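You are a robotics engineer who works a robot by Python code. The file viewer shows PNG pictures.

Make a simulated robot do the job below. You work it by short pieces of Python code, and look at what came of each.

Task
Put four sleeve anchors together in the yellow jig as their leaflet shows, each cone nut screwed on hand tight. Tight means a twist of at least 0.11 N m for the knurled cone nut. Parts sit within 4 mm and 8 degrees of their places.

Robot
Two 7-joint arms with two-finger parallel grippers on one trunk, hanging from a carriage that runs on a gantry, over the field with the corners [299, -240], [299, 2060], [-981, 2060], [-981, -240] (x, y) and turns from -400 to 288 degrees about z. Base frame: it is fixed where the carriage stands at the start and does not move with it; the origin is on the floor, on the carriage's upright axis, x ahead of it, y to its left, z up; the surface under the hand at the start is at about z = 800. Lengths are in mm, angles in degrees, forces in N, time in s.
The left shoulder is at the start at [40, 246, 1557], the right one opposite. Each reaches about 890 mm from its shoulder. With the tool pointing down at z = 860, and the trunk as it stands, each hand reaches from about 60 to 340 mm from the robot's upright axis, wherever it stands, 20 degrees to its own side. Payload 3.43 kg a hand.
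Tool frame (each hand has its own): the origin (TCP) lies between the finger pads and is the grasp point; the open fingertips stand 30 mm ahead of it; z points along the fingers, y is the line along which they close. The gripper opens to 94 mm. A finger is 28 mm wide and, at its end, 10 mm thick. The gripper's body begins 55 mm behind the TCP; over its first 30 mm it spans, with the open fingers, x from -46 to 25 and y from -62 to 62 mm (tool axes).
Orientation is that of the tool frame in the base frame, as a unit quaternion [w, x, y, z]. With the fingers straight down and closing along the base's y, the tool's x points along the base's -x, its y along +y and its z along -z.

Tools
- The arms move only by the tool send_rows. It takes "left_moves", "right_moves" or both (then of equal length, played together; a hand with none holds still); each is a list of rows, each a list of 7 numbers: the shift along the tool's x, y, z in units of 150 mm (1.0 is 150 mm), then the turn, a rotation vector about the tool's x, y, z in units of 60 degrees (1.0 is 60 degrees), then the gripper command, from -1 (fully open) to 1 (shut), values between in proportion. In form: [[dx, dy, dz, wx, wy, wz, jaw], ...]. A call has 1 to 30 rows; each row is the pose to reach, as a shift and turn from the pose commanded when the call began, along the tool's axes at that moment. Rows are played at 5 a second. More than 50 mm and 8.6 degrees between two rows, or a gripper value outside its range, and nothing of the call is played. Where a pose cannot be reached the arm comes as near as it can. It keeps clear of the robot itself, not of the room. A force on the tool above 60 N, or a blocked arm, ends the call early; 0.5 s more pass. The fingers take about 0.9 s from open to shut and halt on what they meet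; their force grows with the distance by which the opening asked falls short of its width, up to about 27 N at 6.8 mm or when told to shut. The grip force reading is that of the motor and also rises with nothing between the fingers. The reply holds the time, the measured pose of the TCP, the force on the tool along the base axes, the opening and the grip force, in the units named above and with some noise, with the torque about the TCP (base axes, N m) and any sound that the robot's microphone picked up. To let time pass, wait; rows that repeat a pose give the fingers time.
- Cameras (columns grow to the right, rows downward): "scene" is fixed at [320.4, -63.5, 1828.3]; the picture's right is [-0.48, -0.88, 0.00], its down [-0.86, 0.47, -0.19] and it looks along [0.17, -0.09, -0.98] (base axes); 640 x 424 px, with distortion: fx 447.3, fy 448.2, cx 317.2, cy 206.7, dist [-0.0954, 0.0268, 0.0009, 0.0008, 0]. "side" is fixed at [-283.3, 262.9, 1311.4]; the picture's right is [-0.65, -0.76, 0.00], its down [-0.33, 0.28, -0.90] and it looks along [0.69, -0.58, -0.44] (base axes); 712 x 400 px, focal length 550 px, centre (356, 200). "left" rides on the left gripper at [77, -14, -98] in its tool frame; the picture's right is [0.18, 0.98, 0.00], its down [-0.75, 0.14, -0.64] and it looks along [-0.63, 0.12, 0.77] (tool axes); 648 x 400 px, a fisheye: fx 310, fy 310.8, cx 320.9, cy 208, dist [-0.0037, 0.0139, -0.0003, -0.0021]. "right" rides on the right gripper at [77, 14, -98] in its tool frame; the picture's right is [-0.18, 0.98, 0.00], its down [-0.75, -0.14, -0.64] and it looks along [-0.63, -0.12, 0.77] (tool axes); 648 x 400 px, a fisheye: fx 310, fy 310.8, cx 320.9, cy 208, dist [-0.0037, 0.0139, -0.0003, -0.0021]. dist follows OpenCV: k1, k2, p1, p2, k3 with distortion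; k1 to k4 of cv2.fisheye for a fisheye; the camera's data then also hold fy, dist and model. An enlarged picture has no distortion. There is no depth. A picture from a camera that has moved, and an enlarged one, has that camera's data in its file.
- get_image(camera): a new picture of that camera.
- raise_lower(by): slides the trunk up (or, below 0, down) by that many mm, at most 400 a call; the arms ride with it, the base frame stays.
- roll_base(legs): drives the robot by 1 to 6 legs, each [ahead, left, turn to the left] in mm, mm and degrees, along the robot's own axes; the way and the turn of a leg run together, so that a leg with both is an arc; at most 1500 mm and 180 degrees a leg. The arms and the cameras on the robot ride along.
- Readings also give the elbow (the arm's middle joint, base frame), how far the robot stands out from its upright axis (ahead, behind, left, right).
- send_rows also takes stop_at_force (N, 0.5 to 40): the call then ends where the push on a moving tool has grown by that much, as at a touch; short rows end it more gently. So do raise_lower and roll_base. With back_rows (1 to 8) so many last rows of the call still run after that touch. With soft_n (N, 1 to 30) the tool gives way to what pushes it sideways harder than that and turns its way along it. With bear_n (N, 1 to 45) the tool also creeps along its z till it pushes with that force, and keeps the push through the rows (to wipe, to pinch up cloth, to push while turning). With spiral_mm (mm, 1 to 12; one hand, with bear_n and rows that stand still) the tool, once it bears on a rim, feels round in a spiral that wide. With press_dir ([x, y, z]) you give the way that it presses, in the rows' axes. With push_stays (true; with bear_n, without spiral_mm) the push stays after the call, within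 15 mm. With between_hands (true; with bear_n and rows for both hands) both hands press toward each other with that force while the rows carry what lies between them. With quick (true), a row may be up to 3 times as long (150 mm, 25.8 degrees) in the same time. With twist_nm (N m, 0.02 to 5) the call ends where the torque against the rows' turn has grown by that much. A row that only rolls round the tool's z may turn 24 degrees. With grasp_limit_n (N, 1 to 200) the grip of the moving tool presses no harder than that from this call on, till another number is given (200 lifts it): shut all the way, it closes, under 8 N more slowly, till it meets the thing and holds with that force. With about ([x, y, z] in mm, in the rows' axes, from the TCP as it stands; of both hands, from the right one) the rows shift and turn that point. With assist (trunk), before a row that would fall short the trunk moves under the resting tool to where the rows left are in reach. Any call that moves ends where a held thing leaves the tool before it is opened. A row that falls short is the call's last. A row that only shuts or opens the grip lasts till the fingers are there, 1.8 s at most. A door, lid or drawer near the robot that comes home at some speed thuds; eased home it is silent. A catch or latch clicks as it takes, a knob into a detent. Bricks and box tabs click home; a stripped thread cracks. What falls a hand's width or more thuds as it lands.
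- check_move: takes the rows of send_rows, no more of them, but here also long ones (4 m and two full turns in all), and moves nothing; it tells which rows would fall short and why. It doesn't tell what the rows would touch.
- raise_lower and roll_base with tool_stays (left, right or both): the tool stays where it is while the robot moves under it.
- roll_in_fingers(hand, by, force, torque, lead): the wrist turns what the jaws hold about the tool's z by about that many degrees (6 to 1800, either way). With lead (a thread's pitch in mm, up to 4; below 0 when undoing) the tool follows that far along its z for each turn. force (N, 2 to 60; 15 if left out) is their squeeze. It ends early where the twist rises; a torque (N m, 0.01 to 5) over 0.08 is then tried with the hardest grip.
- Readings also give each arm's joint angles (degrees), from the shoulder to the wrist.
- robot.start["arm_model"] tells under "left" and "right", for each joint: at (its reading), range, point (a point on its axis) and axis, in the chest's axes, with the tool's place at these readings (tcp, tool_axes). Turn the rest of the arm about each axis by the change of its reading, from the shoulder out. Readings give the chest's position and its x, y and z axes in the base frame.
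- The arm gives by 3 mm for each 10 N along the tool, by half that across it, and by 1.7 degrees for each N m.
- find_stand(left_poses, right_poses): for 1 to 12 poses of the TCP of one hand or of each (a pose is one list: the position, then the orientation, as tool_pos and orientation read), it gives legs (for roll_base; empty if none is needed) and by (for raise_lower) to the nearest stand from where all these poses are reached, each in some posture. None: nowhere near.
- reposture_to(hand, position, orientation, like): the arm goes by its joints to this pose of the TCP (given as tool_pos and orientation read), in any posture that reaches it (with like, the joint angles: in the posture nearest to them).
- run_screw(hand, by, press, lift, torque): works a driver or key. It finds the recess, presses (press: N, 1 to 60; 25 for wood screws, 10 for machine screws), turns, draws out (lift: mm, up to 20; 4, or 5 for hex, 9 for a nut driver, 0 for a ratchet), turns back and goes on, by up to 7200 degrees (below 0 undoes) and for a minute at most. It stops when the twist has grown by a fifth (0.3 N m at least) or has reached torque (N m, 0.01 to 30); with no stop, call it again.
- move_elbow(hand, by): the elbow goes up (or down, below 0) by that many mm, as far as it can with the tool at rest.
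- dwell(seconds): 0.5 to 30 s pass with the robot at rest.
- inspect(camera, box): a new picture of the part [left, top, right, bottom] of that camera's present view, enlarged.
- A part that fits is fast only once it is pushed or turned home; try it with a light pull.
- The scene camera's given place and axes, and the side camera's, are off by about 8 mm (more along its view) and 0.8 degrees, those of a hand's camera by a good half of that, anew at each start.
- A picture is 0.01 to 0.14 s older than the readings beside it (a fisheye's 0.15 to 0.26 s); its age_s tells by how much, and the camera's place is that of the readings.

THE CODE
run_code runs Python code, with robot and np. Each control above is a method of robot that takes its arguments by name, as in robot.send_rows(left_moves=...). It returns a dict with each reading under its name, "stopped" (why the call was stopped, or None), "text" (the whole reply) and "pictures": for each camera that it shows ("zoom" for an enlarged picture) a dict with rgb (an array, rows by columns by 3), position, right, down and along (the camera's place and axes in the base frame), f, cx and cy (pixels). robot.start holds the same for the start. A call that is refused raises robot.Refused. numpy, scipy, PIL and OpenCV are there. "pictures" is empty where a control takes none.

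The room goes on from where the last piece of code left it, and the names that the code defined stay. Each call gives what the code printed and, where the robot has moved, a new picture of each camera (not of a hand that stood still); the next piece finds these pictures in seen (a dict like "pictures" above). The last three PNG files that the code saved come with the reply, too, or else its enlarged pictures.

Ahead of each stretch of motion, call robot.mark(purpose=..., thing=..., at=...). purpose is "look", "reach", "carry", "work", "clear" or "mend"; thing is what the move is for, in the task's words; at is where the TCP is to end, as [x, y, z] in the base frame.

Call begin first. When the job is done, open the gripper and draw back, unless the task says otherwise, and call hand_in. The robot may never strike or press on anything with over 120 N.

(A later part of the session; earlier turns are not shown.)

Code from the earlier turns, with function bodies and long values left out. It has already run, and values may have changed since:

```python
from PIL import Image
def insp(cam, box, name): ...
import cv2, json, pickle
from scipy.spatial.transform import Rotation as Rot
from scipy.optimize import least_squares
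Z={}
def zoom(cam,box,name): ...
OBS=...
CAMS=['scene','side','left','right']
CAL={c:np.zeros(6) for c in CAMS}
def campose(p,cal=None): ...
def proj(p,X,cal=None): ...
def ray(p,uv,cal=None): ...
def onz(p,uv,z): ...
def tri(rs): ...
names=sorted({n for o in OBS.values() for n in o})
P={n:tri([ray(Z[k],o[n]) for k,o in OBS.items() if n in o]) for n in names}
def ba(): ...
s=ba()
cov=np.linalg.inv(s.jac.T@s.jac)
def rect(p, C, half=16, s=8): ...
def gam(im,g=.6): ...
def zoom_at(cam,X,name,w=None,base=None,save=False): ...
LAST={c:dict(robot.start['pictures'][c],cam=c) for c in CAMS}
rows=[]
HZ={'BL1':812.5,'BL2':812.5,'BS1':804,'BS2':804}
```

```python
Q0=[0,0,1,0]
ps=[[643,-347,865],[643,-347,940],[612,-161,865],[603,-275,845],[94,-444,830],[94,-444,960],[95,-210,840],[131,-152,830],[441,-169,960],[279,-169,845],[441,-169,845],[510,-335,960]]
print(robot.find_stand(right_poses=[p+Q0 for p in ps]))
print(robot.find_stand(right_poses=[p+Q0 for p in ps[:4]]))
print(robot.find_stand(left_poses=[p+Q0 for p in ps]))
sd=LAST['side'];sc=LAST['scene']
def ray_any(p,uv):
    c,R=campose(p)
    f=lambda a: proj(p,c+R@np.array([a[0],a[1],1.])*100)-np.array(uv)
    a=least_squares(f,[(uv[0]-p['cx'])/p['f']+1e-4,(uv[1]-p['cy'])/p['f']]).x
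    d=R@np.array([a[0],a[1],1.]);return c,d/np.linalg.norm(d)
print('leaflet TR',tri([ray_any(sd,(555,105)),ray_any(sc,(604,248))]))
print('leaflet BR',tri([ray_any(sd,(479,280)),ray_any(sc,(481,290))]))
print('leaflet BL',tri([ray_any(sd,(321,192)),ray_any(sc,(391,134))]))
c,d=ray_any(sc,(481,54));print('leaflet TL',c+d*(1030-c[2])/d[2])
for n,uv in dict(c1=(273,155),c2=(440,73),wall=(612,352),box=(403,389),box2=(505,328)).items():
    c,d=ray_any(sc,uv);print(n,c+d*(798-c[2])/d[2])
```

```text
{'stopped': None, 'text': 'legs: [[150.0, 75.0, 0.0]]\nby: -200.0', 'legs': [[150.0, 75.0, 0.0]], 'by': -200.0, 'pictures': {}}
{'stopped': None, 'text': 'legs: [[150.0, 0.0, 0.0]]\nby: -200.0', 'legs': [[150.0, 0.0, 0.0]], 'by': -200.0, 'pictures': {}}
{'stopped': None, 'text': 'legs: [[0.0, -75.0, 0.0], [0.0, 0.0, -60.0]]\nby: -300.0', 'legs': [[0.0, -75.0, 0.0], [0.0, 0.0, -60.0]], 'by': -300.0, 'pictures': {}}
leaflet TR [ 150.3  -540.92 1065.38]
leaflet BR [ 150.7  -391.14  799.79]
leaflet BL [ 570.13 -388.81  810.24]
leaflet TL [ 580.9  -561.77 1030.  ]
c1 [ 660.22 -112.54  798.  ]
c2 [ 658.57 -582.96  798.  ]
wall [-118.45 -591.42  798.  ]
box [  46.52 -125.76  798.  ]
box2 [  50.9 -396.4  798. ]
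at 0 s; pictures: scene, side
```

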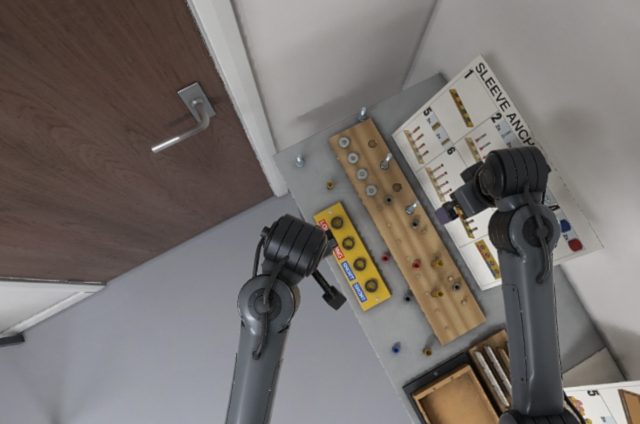

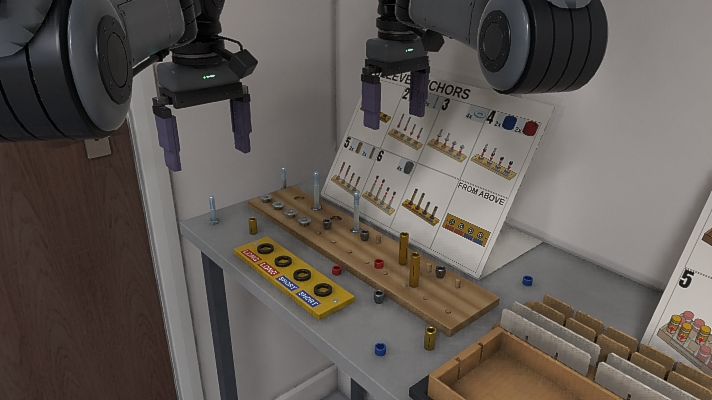

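```python
c,d=ray_any(sc,(288,194));print('skirting floor',c+d*(0-c[2])/d[2])
print('corner line',[ (lambda c,d:c+d*(-590-c[1])/d[1])(*ray_any(sc,uv)) for uv in [(403,88),(430,20)]])
AM=robot.start['arm_model']
def fk(q,h='right'):
    m=AM[h];R=np.eye(3);t=np.zeros(3);pts=[]
    for i in range(7):
        a=np.array(m['axis'][i]);a/=np.linalg.norm(a);p=np.array(m['point'][i])
        pts.append(R@p+t)
        Ri=Rot.from_rotvec(a*np.radians(q[i]-m['at'][i])).as_matrix()
        t=t+R@(p-Ri@p);R=R@Ri
    return R@np.array(m['tcp'])+t,R@np.array(m['tool_axes']).T,np.array(pts)
R0=np.diag([-1.,1,-1])
def Ryaw(a): return Rot.from_euler('z',a,degrees=True).as_matrix()@R0
def ik(pos,R,q0,h='right'):
    rg=np.array(AM[h]['range'])
    def f(q):
        p,Rr,_=fk(q,h)
        return np.concatenate([p-pos,Rot.from_matrix(Rr@R.T).as_rotvec()*300,(q-q0)*.003])
    s=least_squares(f,np.clip(q0,rg[:,0]+3.1,rg[:,1]-3.1),bounds=(rg[:,0]+3,rg[:,1]-3))
    return s.x,np.linalg.norm(s.fun[:6])
q0=np.array(AM['right']['at'])
T=[[390,-335,900],[390,-335,960],[441,-169,900],[441,-169,960],[643,-347,868],[643,-347,930],[612,-161,868],[603,-275,848],[279,-169,845],[279,-169,950],[131,-152,830],[95,-210,840],[94,-444,830]]
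for st in [(100,110,-170),(130,110,-130),(60,110,-220)]:
    print(st)
    ch=np.array([st[0],st[1],1557+st[2]])
    for t in T:
        q,e=ik(np.array(t)-ch,R0,q0);print('  ',t,np.round(q),round(e,1),np.round(fk(q)[2][3]+ch))
```

```text
skirting floor [ 740.62 -131.88    0.  ]
corner line [array([ 758.51, -590.  ,  520.84]), array([ 759.74, -590.  ,  886.46])]
(100, 110, -170)
   [390, -335, 900] [  -8.   -9.   40.  114.   -6. -101.  -35.] 0.0 [ 114. -104. 1049.]
   [390, -335, 960] [  -7.   -7.   40.  121.   -3. -111.  -37.] 0.0 [ 123. -112. 1048.]
   [441, -169, 900] [ -15.   -3.    8.  116.   -4. -101.   -4.] 0.0 [  83. -124. 1052.]
   [441, -169, 960] [ -13.   -4.    9.  124.   -6. -111.   -4.] 0.0 [  97. -115. 1050.]
   [643, -347, 868] [ 26.  11.  21.  60.  -3. -88. -20.] 0.0 [ 310. -210. 1102.]
   [643, -347, 930] [ 26.  10.  21.  71.  -4. -98. -20.] 0.0 [ 309. -207. 1100.]
   [612, -161, 868] [ 14.   1.   3.  80.   2. -94.  -4.] 0.0 [ 250. -142. 1065.]
   [603, -275, 848] [ 15.   5.  16.  74.  -2. -90. -15.] 0.0 [ 257. -172. 1069.]
   [279, -169, 845] [-43.  -9.  10. 125.  -2. -82. -12.] 0.0 [ -64.  -88. 1119.]
   [279, -169, 950] [-41. -20.  19. 141. -19. -97.  -8.] 7.1 [ -47.  -30. 1123.]
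   [131, -152, 830] [-63. -20.  17. 126. -14. -62. -13.] 9.8 [-133.  -29. 1214.]
   [95, -210, 840] [ -44.  -20.   19.  128.   81.  -88. -108.] 65.3 [ -64.  -30. 1136.]
   [94, -444, 830] [  4. -12. 106. 103. -29. -90. -77.] 0.0 [ 152.  -95. 1049.]
(130, 110, -130)
   [390, -335, 900] [-11. -12.  44. 111.  -9. -94. -37.] 0.0 [ 126.  -87. 1093.]
   [390, -335, 960] [ -11.  -12.   43.  120.   -4. -104.  -40.] 0.0 [ 130.  -89. 1092.]
   [441, -169, 900] [-20.  -3.   7. 114.  -2. -94.  -5.] 0.0 [  81. -123. 1099.]
   [441, -169, 960] [ -19.   -5.    9.  123.   -6. -103.   -4.] 0.0 [  87. -114. 1098.]
   [643, -347, 868] [ 21.  10.  22.  61.  -4. -84. -21.] 0.0 [ 317. -205. 1128.]
   [643, -347, 930] [ 20.   9.  23.  72.  -4. -94. -21.] 0.0 [ 312. -200. 1124.]
   [612, -161, 868] [  9.   0.   3.  80.   3. -89.  -6.] 0.0 [ 252. -140. 1097.]
   [603, -275, 848] [ 11.   4.  18.  74.  -2. -85. -16.] 0.0 [ 263. -167. 1101.]
   [279, -169, 845] [-45. -12.  12. 119.  -0. -73. -17.] 0.0 [ -43.  -72. 1170.]
   [279, -169, 950] [-49. -16.  14. 138.  -7. -87. -13.] 0.0 [ -59.  -51. 1191.]
   [131, -152, 830] [-63. -20.  17. 118. -12. -54. -16.] 7.4 [-103.  -29. 1254.]
   [95, -210, 840] [-63. -20.  33. 118. -33. -50.  -6.] 2.7 [-107.  -36. 1256.]
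   [94, -444, 830] [ -5.  -9. 106.  91. -52. -81. -54.] 0.0 [ 133. -115. 1089.]
(60, 110, -220)
   [390, -335, 900] [  -3.   -4.   36.  115.   -4. -110.  -32.] 0.0 [ 106. -130.  997.]
   [390, -335, 960] [  -4.   -3.   34.  122.   -0. -112.  -34.] 30.6 [ 100. -136.  997.]
   [441, -169, 900] [  -6.   -3.    8.  116.   -5. -110.   -3.] 0.0 [  94. -125.  997.]
   [441, -169, 960] [  -7.   -1.    5.  123.   -0. -112.   -5.] 30.5 [  90. -135.  997.]
   [643, -347, 868] [ 33.  12.  18.  57.  -3. -92. -19.] 0.0 [ 305. -217. 1078.]
   [643, -347, 930] [  34.   12.   19.   66.   -4. -101.  -18.] 0.0 [ 307. -216. 1079.]
   [612, -161, 868] [ 21.   1.   2.  78.   1. -99.  -3.] 0.0 [ 251. -144. 1032.]
   [603, -275, 848] [ 22.   6.  15.  73.  -2. -95. -14.] 0.0 [ 253. -179. 1036.]
   [279, -169, 845] [-36.  -8.  11. 130.  -6. -93.  -8.] 0.0 [ -75.  -93. 1048.]
   [279, -169, 950] [ -27.  -20.   20.  141.  -22. -112.   -6.] 22.4 [ -18.  -30. 1036.]
   [131, -152, 830] [-63. -20.  14. 136. -13. -71. -12.] 3.2 [-172.  -28. 1164.]
   [95, -210, 840] [ -47.  -20.   14.  136.   81.  -87. -105.] 26.4 [-116.  -28. 1097.]
   [94, -444, 830] [  3. -14.  96. 112. -11. -98. -84.] 0.0 [ 115.  -84. 1001.]
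at 0 s; pictures: none, as the robot has not moved
```

```python
for i in range(4):
    r=robot.get_image(camera='right')
    print(list(r.keys()), r['pictures']['right']['position'], r['pictures']['right']['along'])
print(r['text'])
zoom('right',[110,220,290,400],'g1');zoom('right',[370,100,560,330],'g2');zoom('side',[345,25,463,135],'g3')
```

```text
['stopped', 'text', 'taken', 'pictures'] [ 259.3 -356.8 1156.6] [ 0.63 -0.12 -0.77]
['stopped', 'text', 'taken', 'pictures'] [ 259.3 -356.8 1156.6] [ 0.63 -0.12 -0.77]
['stopped', 'text', 'taken', 'pictures'] [ 259.3 -356.8 1156.6] [ 0.63 -0.12 -0.77]
['stopped', 'text', 'taken', 'pictures'] [ 259.3 -356.8 1156.6] [ 0.63 -0.12 -0.77]
taken
at 0 s; pictures: g1.png, g2.png, g3.png
```

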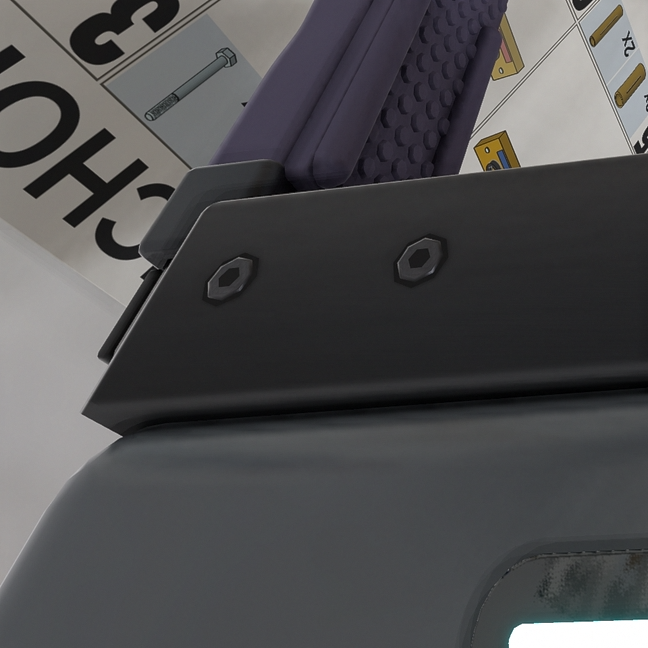

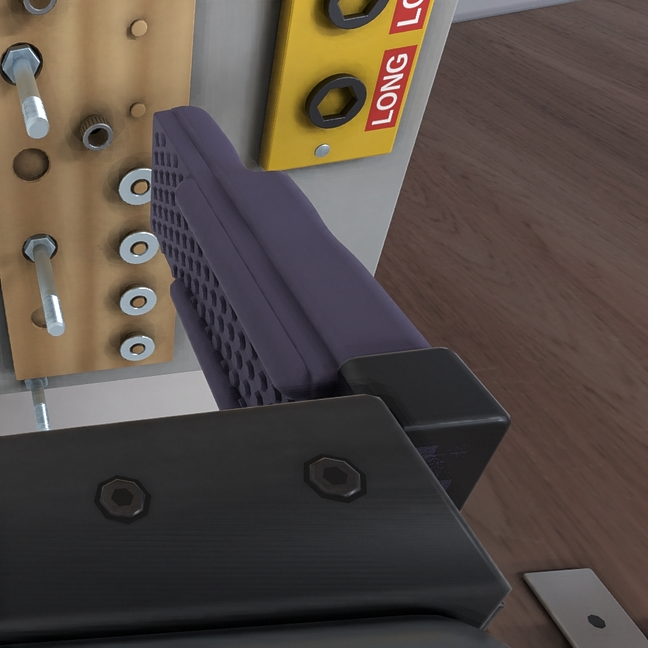

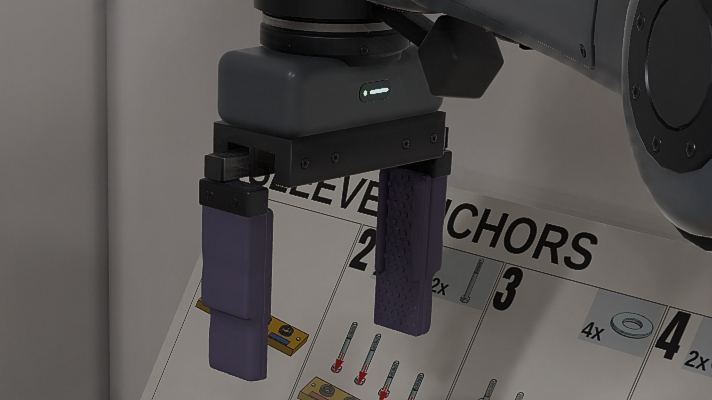

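```python
def quatR(q): return Rot.from_quat([q[1],q[2],q[3],q[0]]).as_matrix()
ST={'r':robot.start}
def meas(r=None):
    r=r or ST['r']; return np.array(r['right_tool_pos'],float),quatR(r['right_orientation'])
def yawtilt(R):
    v=Rot.from_matrix(R@R0.T); e=v.as_euler('zyx',degrees=True); return e[0],e[2],e[1]
def show(r,tag=''):
    ST['r']=r;p,R=meas(r)
    print(tag,'t',r['time'],'pos',p,'yaw,tx,ty',np.round(yawtilt(R),2),'F',r['right_ft_force'],'T',r['right_wrist_torque'],'open',r['right_opening'],r['right_gripper_force'],'stop',r['stopped'])
    for c,q in r.get('pictures',{}).items():
        if c in CAMS: LAST[c]=dict(q,cam=c)
    return r
CMD={'p':np.array([335.2,-370.3,1059.]),'R':R0.copy(),'w':94.}
def jaw(w): return float(np.clip(1-2*w/94.,-1,1))
def torows(poses):
    out=[]
    for p,R,w in poses:
        out.append([float(v) for v in np.concatenate([CMD['R'].T@(p-CMD['p'])/150,np.degrees(Rot.from_matrix(CMD['R'].T@R).as_rotvec())/60,[jaw(w)]])])
    return out
def plan(wps,yaw=None,w=None,v=36,acc=11,rad=25,span=(0,1),wspan=(0,1),R=None,vend=None):
    pts=[CMD['p']]+[np.array(a,float) for a in wps]
    dense=[pts[0]]
    for i in range(1,len(pts)-1):
        a,b,c=pts[i-1],pts[i],pts[i+1]
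        la,lc=np.linalg.norm(b-a),np.linalg.norm(c-b)
        ri=rad[i-1] if np.ndim(rad) else rad
        ra=min(ri,la*(.5 if i>1 else .9));rc=min(ri,lc*(.5 if i<len(pts)-2 else .9))
        s_,e_=b+(a-b)/la*ra,b+(c-b)/lc*rc
        for t in np.linspace(0,1,15): dense.append((1-t)**2*s_+2*t*(1-t)*b+t*t*e_)
    dense.append(pts[-1]);dense=np.array(dense)
    S=np.concatenate([[0],np.cumsum(np.linalg.norm(np.diff(dense,axis=0),axis=1)+1e-9)]);L=S[-1]
    Rt=R if R is not None else (CMD['R'] if yaw is None else Ryaw(yaw))
    rv=Rot.from_matrix(CMD['R'].T@Rt).as_rotvec();ang=np.degrees(np.linalg.norm(rv))
    wt=CMD['w'] if w is None else w
    for n in range(1,31):
        st=np.minimum(v,np.minimum(acc*(np.arange(n)+.7),acc*.7*(np.arange(n)[::-1]+.6)))
        if st.sum()<L: continue
        ss=np.cumsum(st)/st.sum()
        fr=np.clip((ss-span[0])/(span[1]-span[0]),0,1)
        if np.max(np.diff(np.concatenate([[0],fr])))*ang<8.3: break
    else: raise Exception('too long')
    fw=np.clip((ss-wspan[0])/(wspan[1]-wspan[0]),0,1)
    return [(np.array([np.interp(s*L,S,dense[:,k]) for k in range(3)]),CMD['R']@Rot.from_rotvec(rv*f).as_matrix(),CMD['w']+(wt-CMD['w'])*g) for s,f,g in zip(ss,fr,fw)]
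def play(poses,tag='',**kw):
    r=robot.send_rows(right_moves=torows(poses),**kw)
    show(r,tag)
    if r['stopped']:
        print(r['text'][:600]); CMD['p']=meas(r)[0]; CMD['R']=poses[-1][1]; 
    else:
        CMD['p'],CMD['R'],CMD['w']=poses[-1]
        print('   err',meas(r)[0]-CMD['p'],'q',r['right_joint angles'],'chest',r['chest position'])
    return r
robot.mark(purpose='reach',thing='long bolt',at=[390,-335,935])
r=show(robot.roll_base(legs=[[60,110,0]]));print(r['text'])
```

```text
t 1.5 pos [ 394.7 -260.2 1059.3] yaw,tx,ty [ 0.11  0.11 -0.11] F [-0.7, 0.4, 0.5] T [-0.01, -0.02, -0.02] open 94.0 0.0 stop None
time: 1.5
left_tool_pos: [446.0, 49.0, 1054.2]
left_orientation: [0.0, 0.0, 1.0, 0.0]
left_ft_force: [0.5, 0.1, 0.2]
left_wrist_torque: [0.01, -0.02, -0.04]
left_opening: 93.9
left_gripper_force: 0.0
left_joint angles: [8.7, -9.0, -36.9, 84.6, -15.0, -97.2, 52.6]
left_elbow: [174.5, 283.9, 1233.3]
right_tool_pos: [394.7, -260.2, 1059.3]
right_orientation: [0.001, -0.001, 1.0, 0.001]
right_ft_force: [-0.7, 0.4, 0.5]
right_wrist_torque: [-0.01, -0.02, -0.02]
right_opening: 94.0
right_gripper_force: 0.0
right_joint angles: [-10.7, -5.9, 24.3, 112.0, -5.1, -99.8, -19.9]
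right_elbow: [61.1, -117.4, 1220.3]
trunk travel left (down, up): [-710.0, 71.0]
robot x, y, heading: [59.2, 108.3, 0.3]
stands out: [441.0, 94.0, 312.0, 432.0]
chest position: [59.2, 110.6, 1555.6]
chest axes: [[1.0, 0.0001, 0.0001], [-0.0001, 1.0, 0.0002], [-0.0001, -0.0002, 1.0]]
at 2 s; pictures: scene, right, left, side
```

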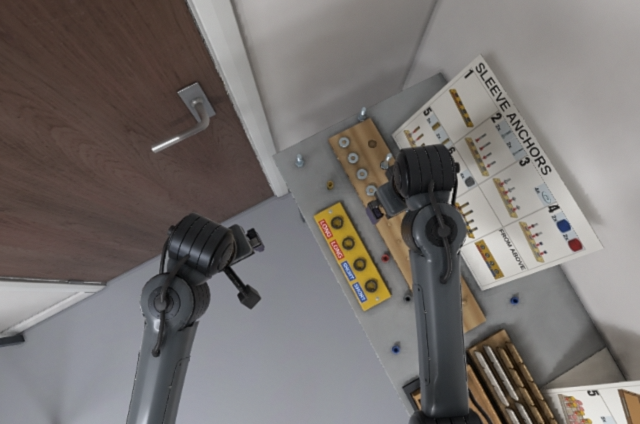

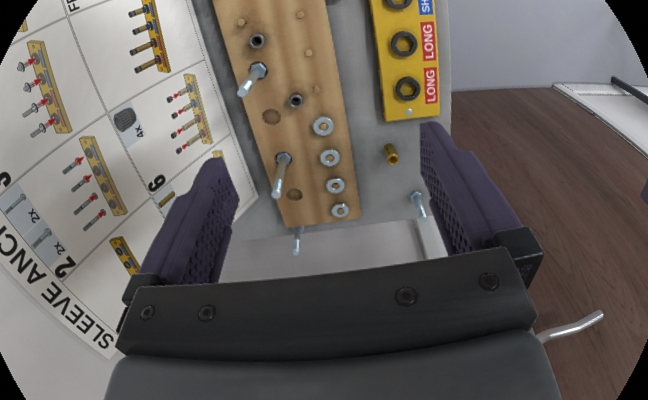

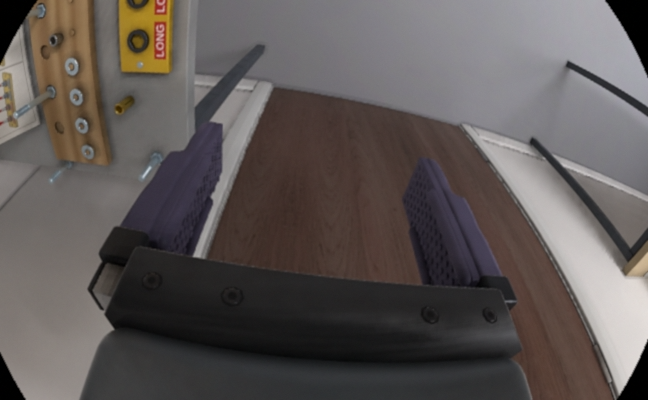

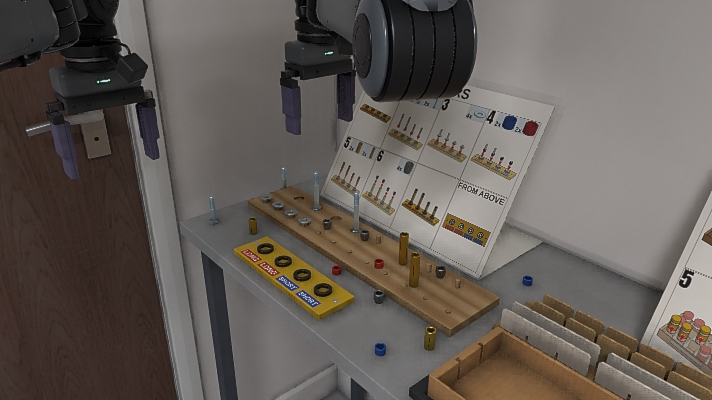

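```python
for c in ['left','right']:
    a=seen[c];b=robot.start['pictures'][c];print(c,a['position']-b['position'],a['along'].tolist(),b['along'].tolist(),a['right'].tolist(),b['right'].tolist())
    LAST[c]=dict(a,cam=c)
zoom('right',[215,10,375,170],'r3');zoom('right',[260,95,440,265],'r4');zoom('right',[340,0,460,130],'r5')
zoom_at('scene',[93.8,-443.8,809.6],'sB2',save=True)
```

```text
left [ 60.3 110.5  -1.8] [0.6312, 0.1198, -0.7663] [0.6317, 0.1187, -0.766] [-0.1864, 0.9825, 0.0001] [-0.1845, 0.9828, 0.0001]
right [ 58.7 111.3   0.3] [0.631, -0.1192, -0.7666] [0.6315, -0.1169, -0.7665] [0.1834, 0.983, -0.0019] [0.1831, 0.9831, 0.001]
at 2 s; pictures: r4.png, r5.png, sB2.png
```

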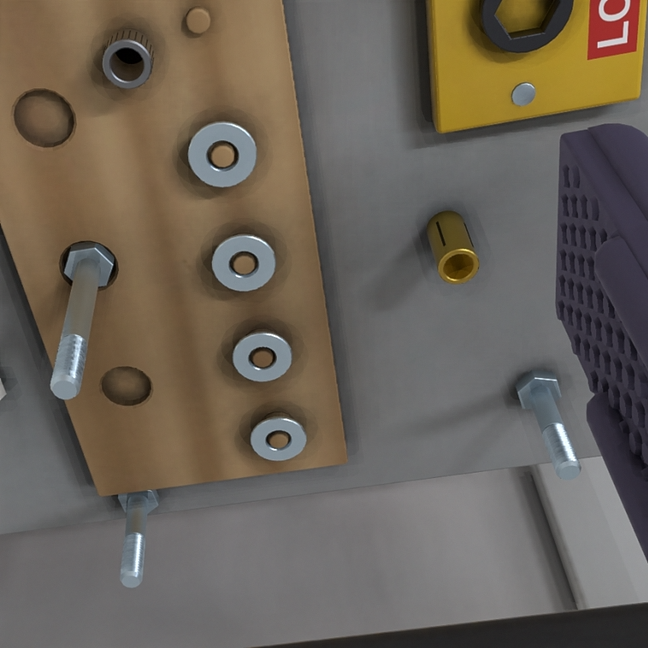

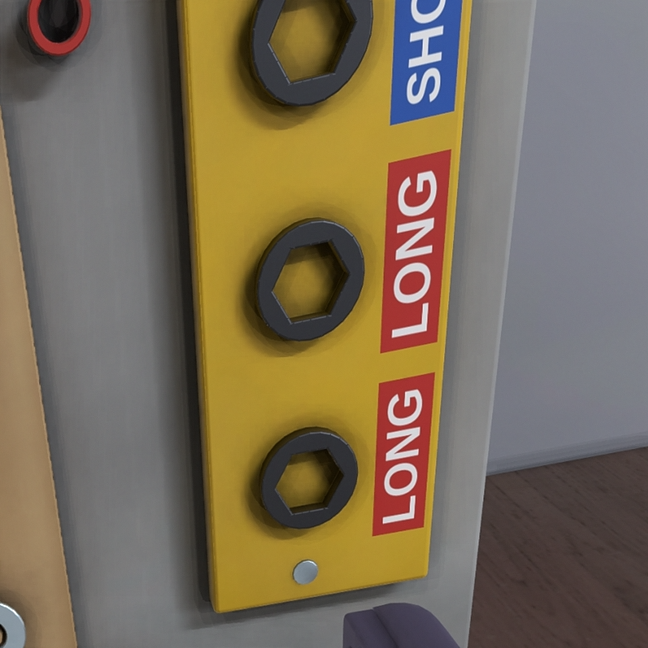

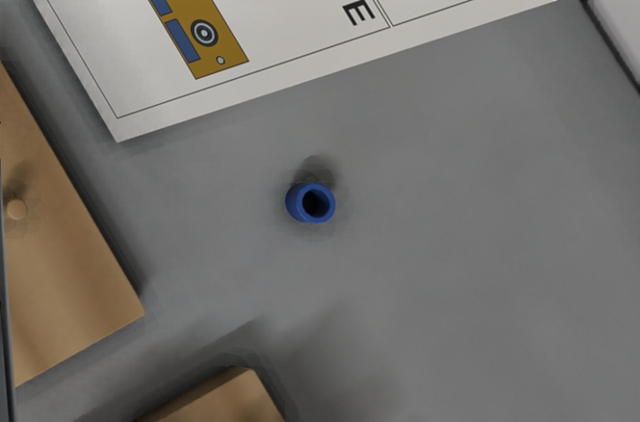

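```python
from scipy.ndimage import gaussian_filter, map_coordinates
from scipy.optimize import minimize
P['B2']=tri([ray(Z['d6'],(350,161)),ray(Z['sB2'],(315,203))]);print(P['B2'])
def pixsize(p,C):
    C=np.array(C,float);a=proj(p,C);return np.linalg.norm(proj(p,C+[1,0,0])-a),np.linalg.norm(proj(p,C+[0,1,0])-a)
TH=np.linspace(0,2*np.pi,120,endpoint=False)
def shape(sp,k=1.):
    # sp: radius (circle) or ('hex',AF,vertex angle)
    if np.isscalar(sp):
        n=np.stack([np.cos(TH),np.sin(TH)],1);return n*sp*k,n
    _,af,va=sp;pts=[];ns=[]
    for i in range(6):
        a=np.radians(va+30+60*i);n=np.array([np.cos(a),np.sin(a)]);t=np.array([-n[1],n[0]])
        for s_ in np.linspace(-.42,.42,20): pts.append(k*(n*af/2+t*s_*af/np.sqrt(3)));ns.append(n)
    return np.array(pts),np.array(ns)
def fitc(p,C,shapes,search=2.,s=10,sig=.14,mask=None,freek=True):
    C=np.array(C,float);half=max(sp if np.isscalar(sp) else sp[1]*.58 for sp in shapes)+search+2
    im=rect(p,C,half,s);half=im.shape[0]/2/s;f=(im/255.)**.6
    S=[shape(sp) for sp in shapes];pts=np.vstack([a for a,b in S]);ns=np.vstack([b for a,b in S])
    if mask is not None:
        m=mask(pts);pts=pts[m];ns=ns[m]
    def mk(sg):
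        gx=gaussian_filter(f,(sg*s,sg*s,0),order=(0,1,0));gy=-gaussian_filter(f,(sg*s,sg*s,0),order=(1,0,0))
        A=(gx*gx).sum(2);B=(gx*gy).sum(2);D=(gy*gy).sum(2)
        def sc_(x):
            q=pts*x[2]+x[:2];co=[(half-q[:,1])*s-.5,(q[:,0]+half)*s-.5]
            e=map_coordinates(A,co,order=1)*ns[:,0]**2+2*map_coordinates(B,co,order=1)*ns[:,0]*ns[:,1]+map_coordinates(D,co,order=1)*ns[:,1]**2
            return -np.mean(np.maximum(e,0)**.25)
        return sc_
    f1=mk(.25);g=np.arange(-search,search+.01,.25)
    best=min((f1(np.array([a,b,1.])),a,b) for a in g for b in g)
    f2=mk(sig);x0=np.array([best[1],best[2],1.])
    o=minimize(lambda x:f2(x if freek else np.array([x[0],x[1],1.])),x0,method='Nelder-Mead',options=dict(initial_simplex=x0+np.array([[0,0,0],[.15,0,0],[0,.15,0],[0,0,.012]]),xatol=.005,fatol=1e-6))
    x=o.x
    if not freek: x[2]=1
    vis=gam(im).copy()
    for q in (pts*x[2]+x[:2])[::4]: vis[int((half-q[1])*s),int((q[0]+half)*s)]=(0,255,0);vis[int((half-q[1])*s),int((q[0]+half)*s)+1]=(0,255,0)
    return C+[x[0],x[1],0],x[2],vis
def sheet(ims,name='a.png',cols=6,sz=170,labels=None):
    t=[]
    for i,im in enumerate(ims):
        a=cv2.resize(im,(sz,sz),interpolation=cv2.INTER_AREA).copy()
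        if labels: cv2.putText(a,labels[i],(2,12),0,.42,(255,255,255),1)
        t.append(a)
    while len(t)%cols: t.append(np.zeros((sz,sz,3),np.uint8))
    Image.fromarray(np.vstack([np.hstack(t[i:i+cols]) for i in range(0,len(t),cols)])).save(name)
ims=[];lb=[]
for k,n in [('r4','W4'),('r1','N2'),('r2','R2'),('r2','SL1'),('d5','B1'),('d5','SS2'),('d3','N4'),('s1','BS1'),('r4','BL1'),('r5','K1'),('r2','p4'),('r3','N2')]:
    ims.append(gam(rect(Z[k],P[n],13.,10)));lb.append(k+n)
sheet(ims,cols=4,sz=260,labels=lb)
```

```text
[  94.37 -445.18  808.72]
at 2 s; pictures: a.png
```

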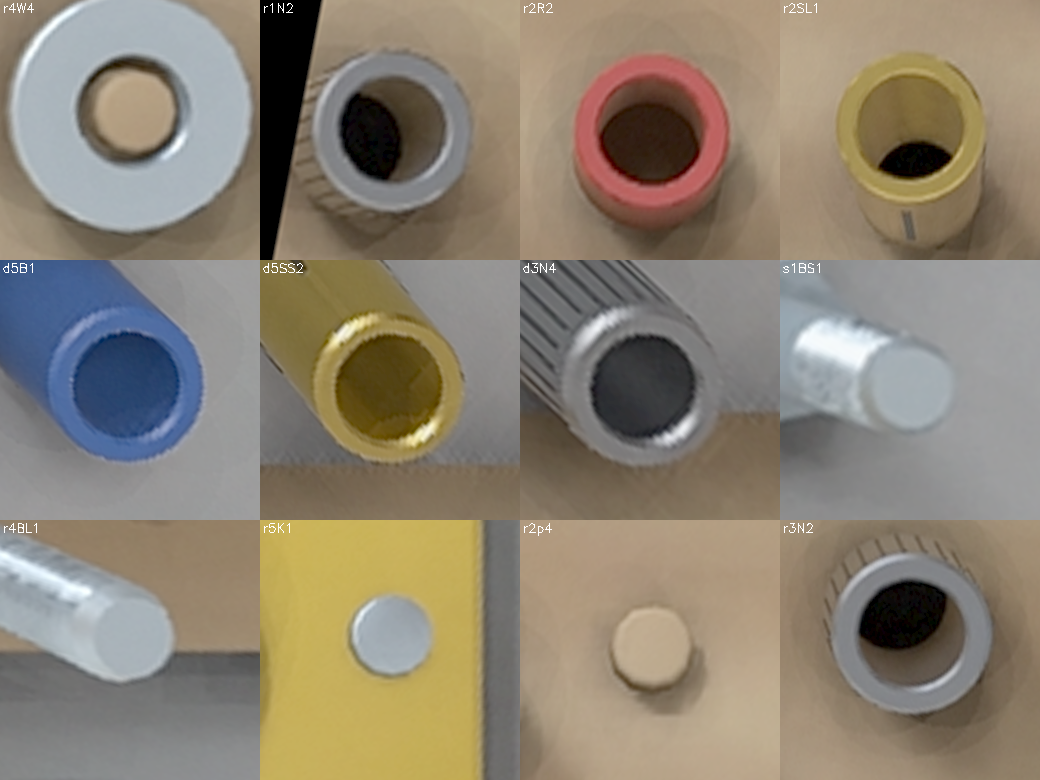

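```python
def SH(n):
    if n[0]=='J': return [14.5,('hex',17.8,30)]
    if n[0]=='W': return [12,5.5]
    if n[0]=='N': return [8,5.5]
    if n[0]=='R' or n in('B1','B2'): return [7.75,5.5]
    if n[0]=='S': return [7.5,5.5]
    if n[0] in 'Kp': return [4.]
    return [4.]
def inview(p,X,m=8):
    H,W=p['rgb'].shape[:2]
    uv=proj(p,np.array(X)+np.array([[m,0,0],[-m,0,0],[0,m,0],[0,-m,0]]))
    return (uv[:,0]>0).all() and (uv[:,0]<W).all() and (uv[:,1]>0).all() and (uv[:,1]<H).all()
OBS['r3']=dict.fromkeys(['N2','N1','W4','p1','p2','p3','BL2']);OBS['r4']=dict.fromkeys(['N1','W1','W2','W3','W4','K1','SS1','BL1','BS1','BS2','p1']);OBS['r5']=dict.fromkeys(['J1','J2','K1'])
OBS['d6']={'B2':(350,161)};OBS['sB2']={'B2':(315,203)}
for j in ['J1','J2','J3','J4']:
    OBS['scene'+j]={j:None};OBS['side'+j]={j:None}
OB2={};ims=[];lb=[]
for k,o in OBS.items():
    OB2[k]={}
    for n,uv in o.items():
        sh=SH(n)
        if not inview(Z[k],P[n],sh[0]+.5): continue
        if k[0]=='d' and n[:2] in('BL','BS'): continue
        if k=='r1' and n in('W4','W3'): continue
        C=P[n] if uv is None else onz(Z[k],uv,P[n][2])
        X,kk,vis=fitc(Z[k],C,sh,search=3. if uv is None else 1.25,freek=sh[0]>5)
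        OB2[k][n]=proj(Z[k],X);ims.append(vis);lb.append(k+' '+n+' %.2f'%kk)
print(len(ims))
sheet(ims[:60],'a.png',cols=10,sz=130,labels=lb[:60]);sheet(ims[60:],'b.png',cols=10,sz=130,labels=lb[60:])
```

```text
134
at 2 s; pictures: a.png, b.png
```

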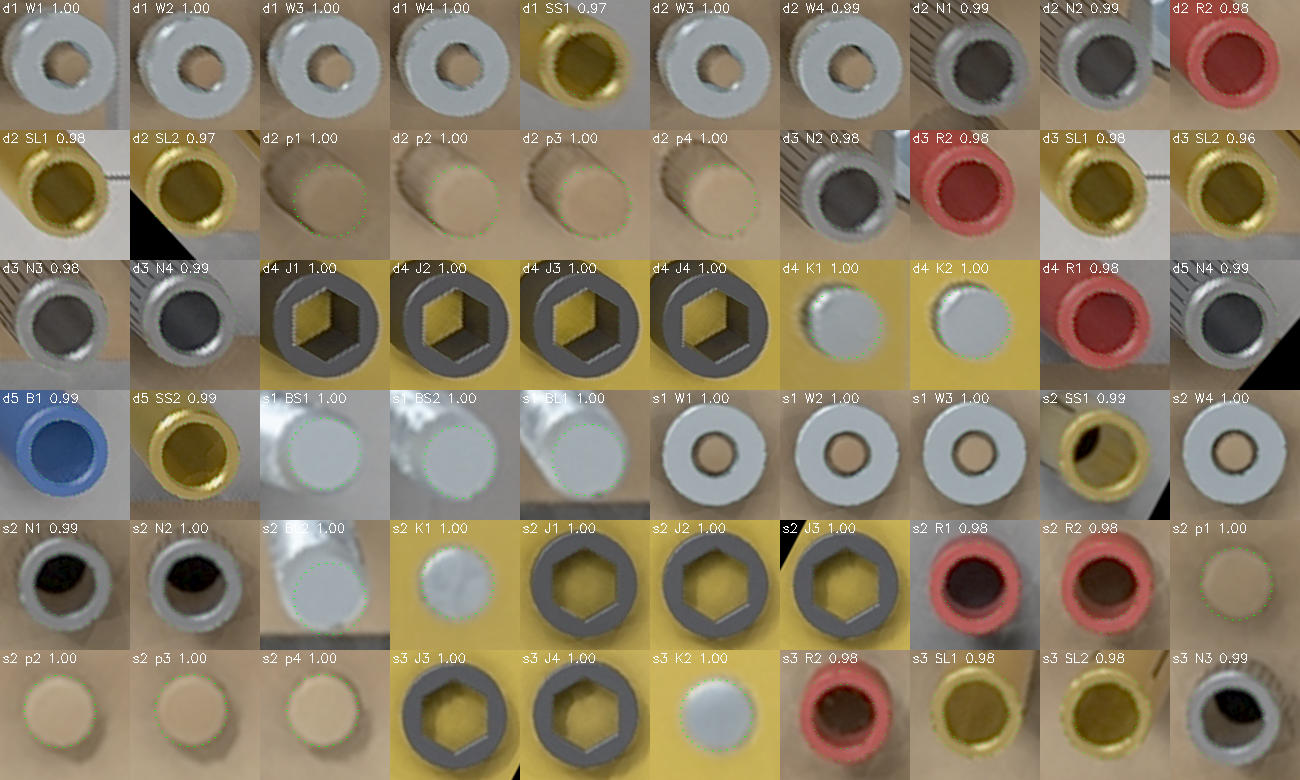

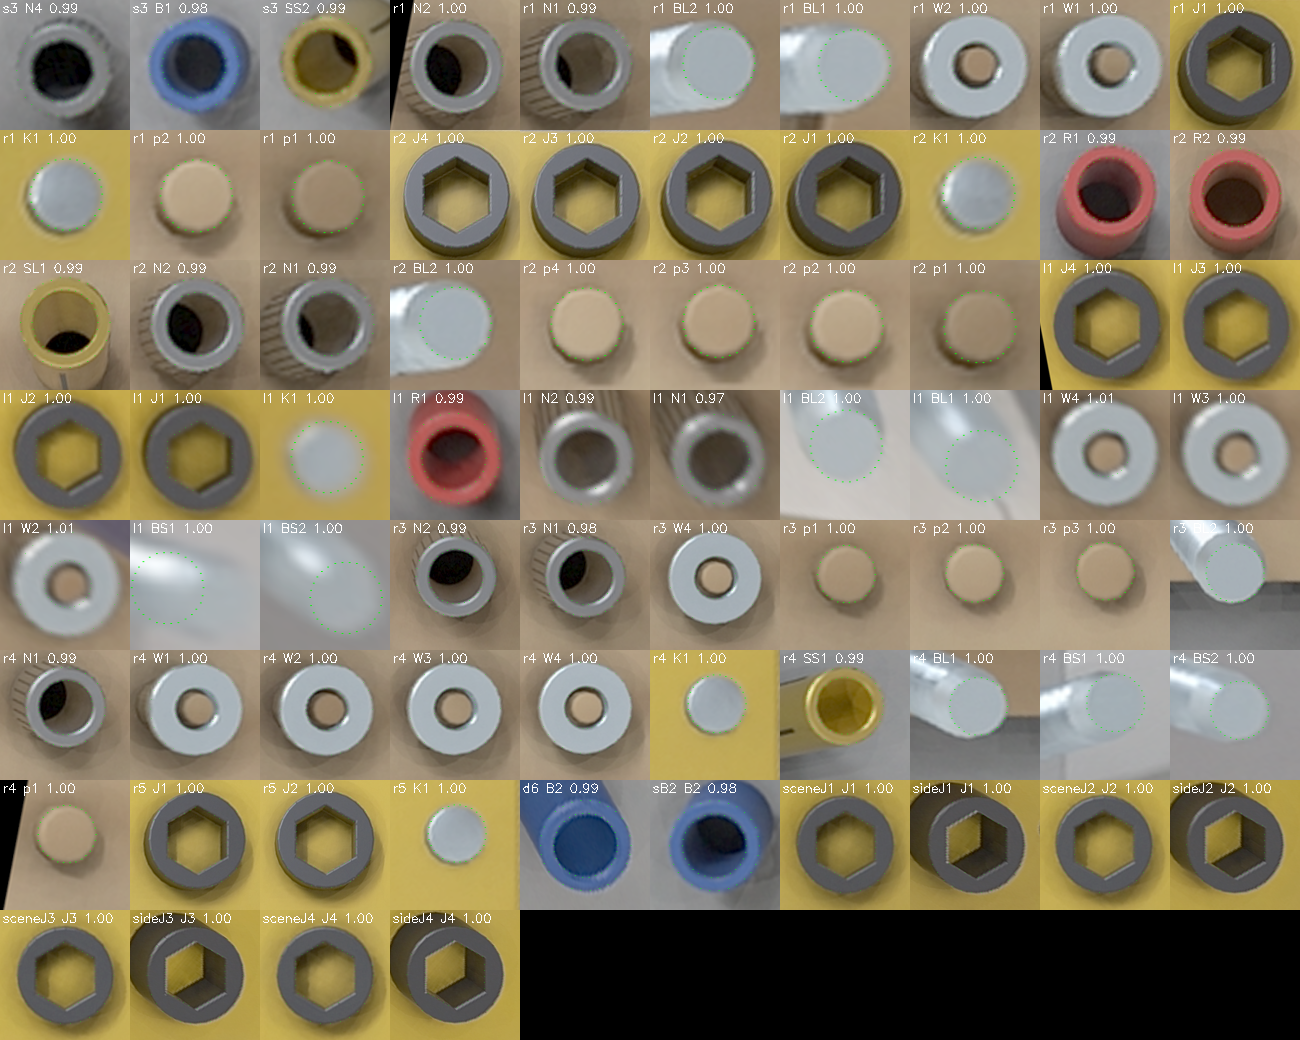

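```python
def rect(p,C,half=16,s=8):
    g=(np.arange(int(2*half*s))+.5)/s-int(2*half*s)/2/s
    X=np.zeros((len(g),len(g),3));X[...,0]=C[0]+g[None,:];X[...,1]=C[1]-g[:,None];X[...,2]=C[2]
    uv=(proj(p,X)-.5).astype(np.float32)
    return cv2.remap(p['rgb'],uv[...,0],uv[...,1],cv2.INTER_CUBIC)
for k in OB2:
    for n in OB2[k]: OB2[k][n]=OB2[k][n]+.5
for n in ['BL1','BL2','BS1','BS2']: OB2['l1'].pop(n)
zoom('right',[175,140,265,230],'t1');zoom('right',[390,110,480,200],'t2')
Image.fromarray(np.hstack([gam(Z['t1']['rgb']),gam(Z['t2']['rgb'])])).save('a.png')
Image.fromarray(cv2.resize(gam(Z['f1']['rgb'])[60:400,160:520],None,fx=3,fy=3,interpolation=cv2.INTER_CUBIC)).save('b.png')
Image.fromarray(cv2.resize(gam(Z['f2']['rgb'])[20:400,140:560],None,fx=3,fy=3,interpolation=cv2.INTER_CUBIC)).save('c.png')
```

```text
at 2 s; pictures: a.png, b.png, c.png
```

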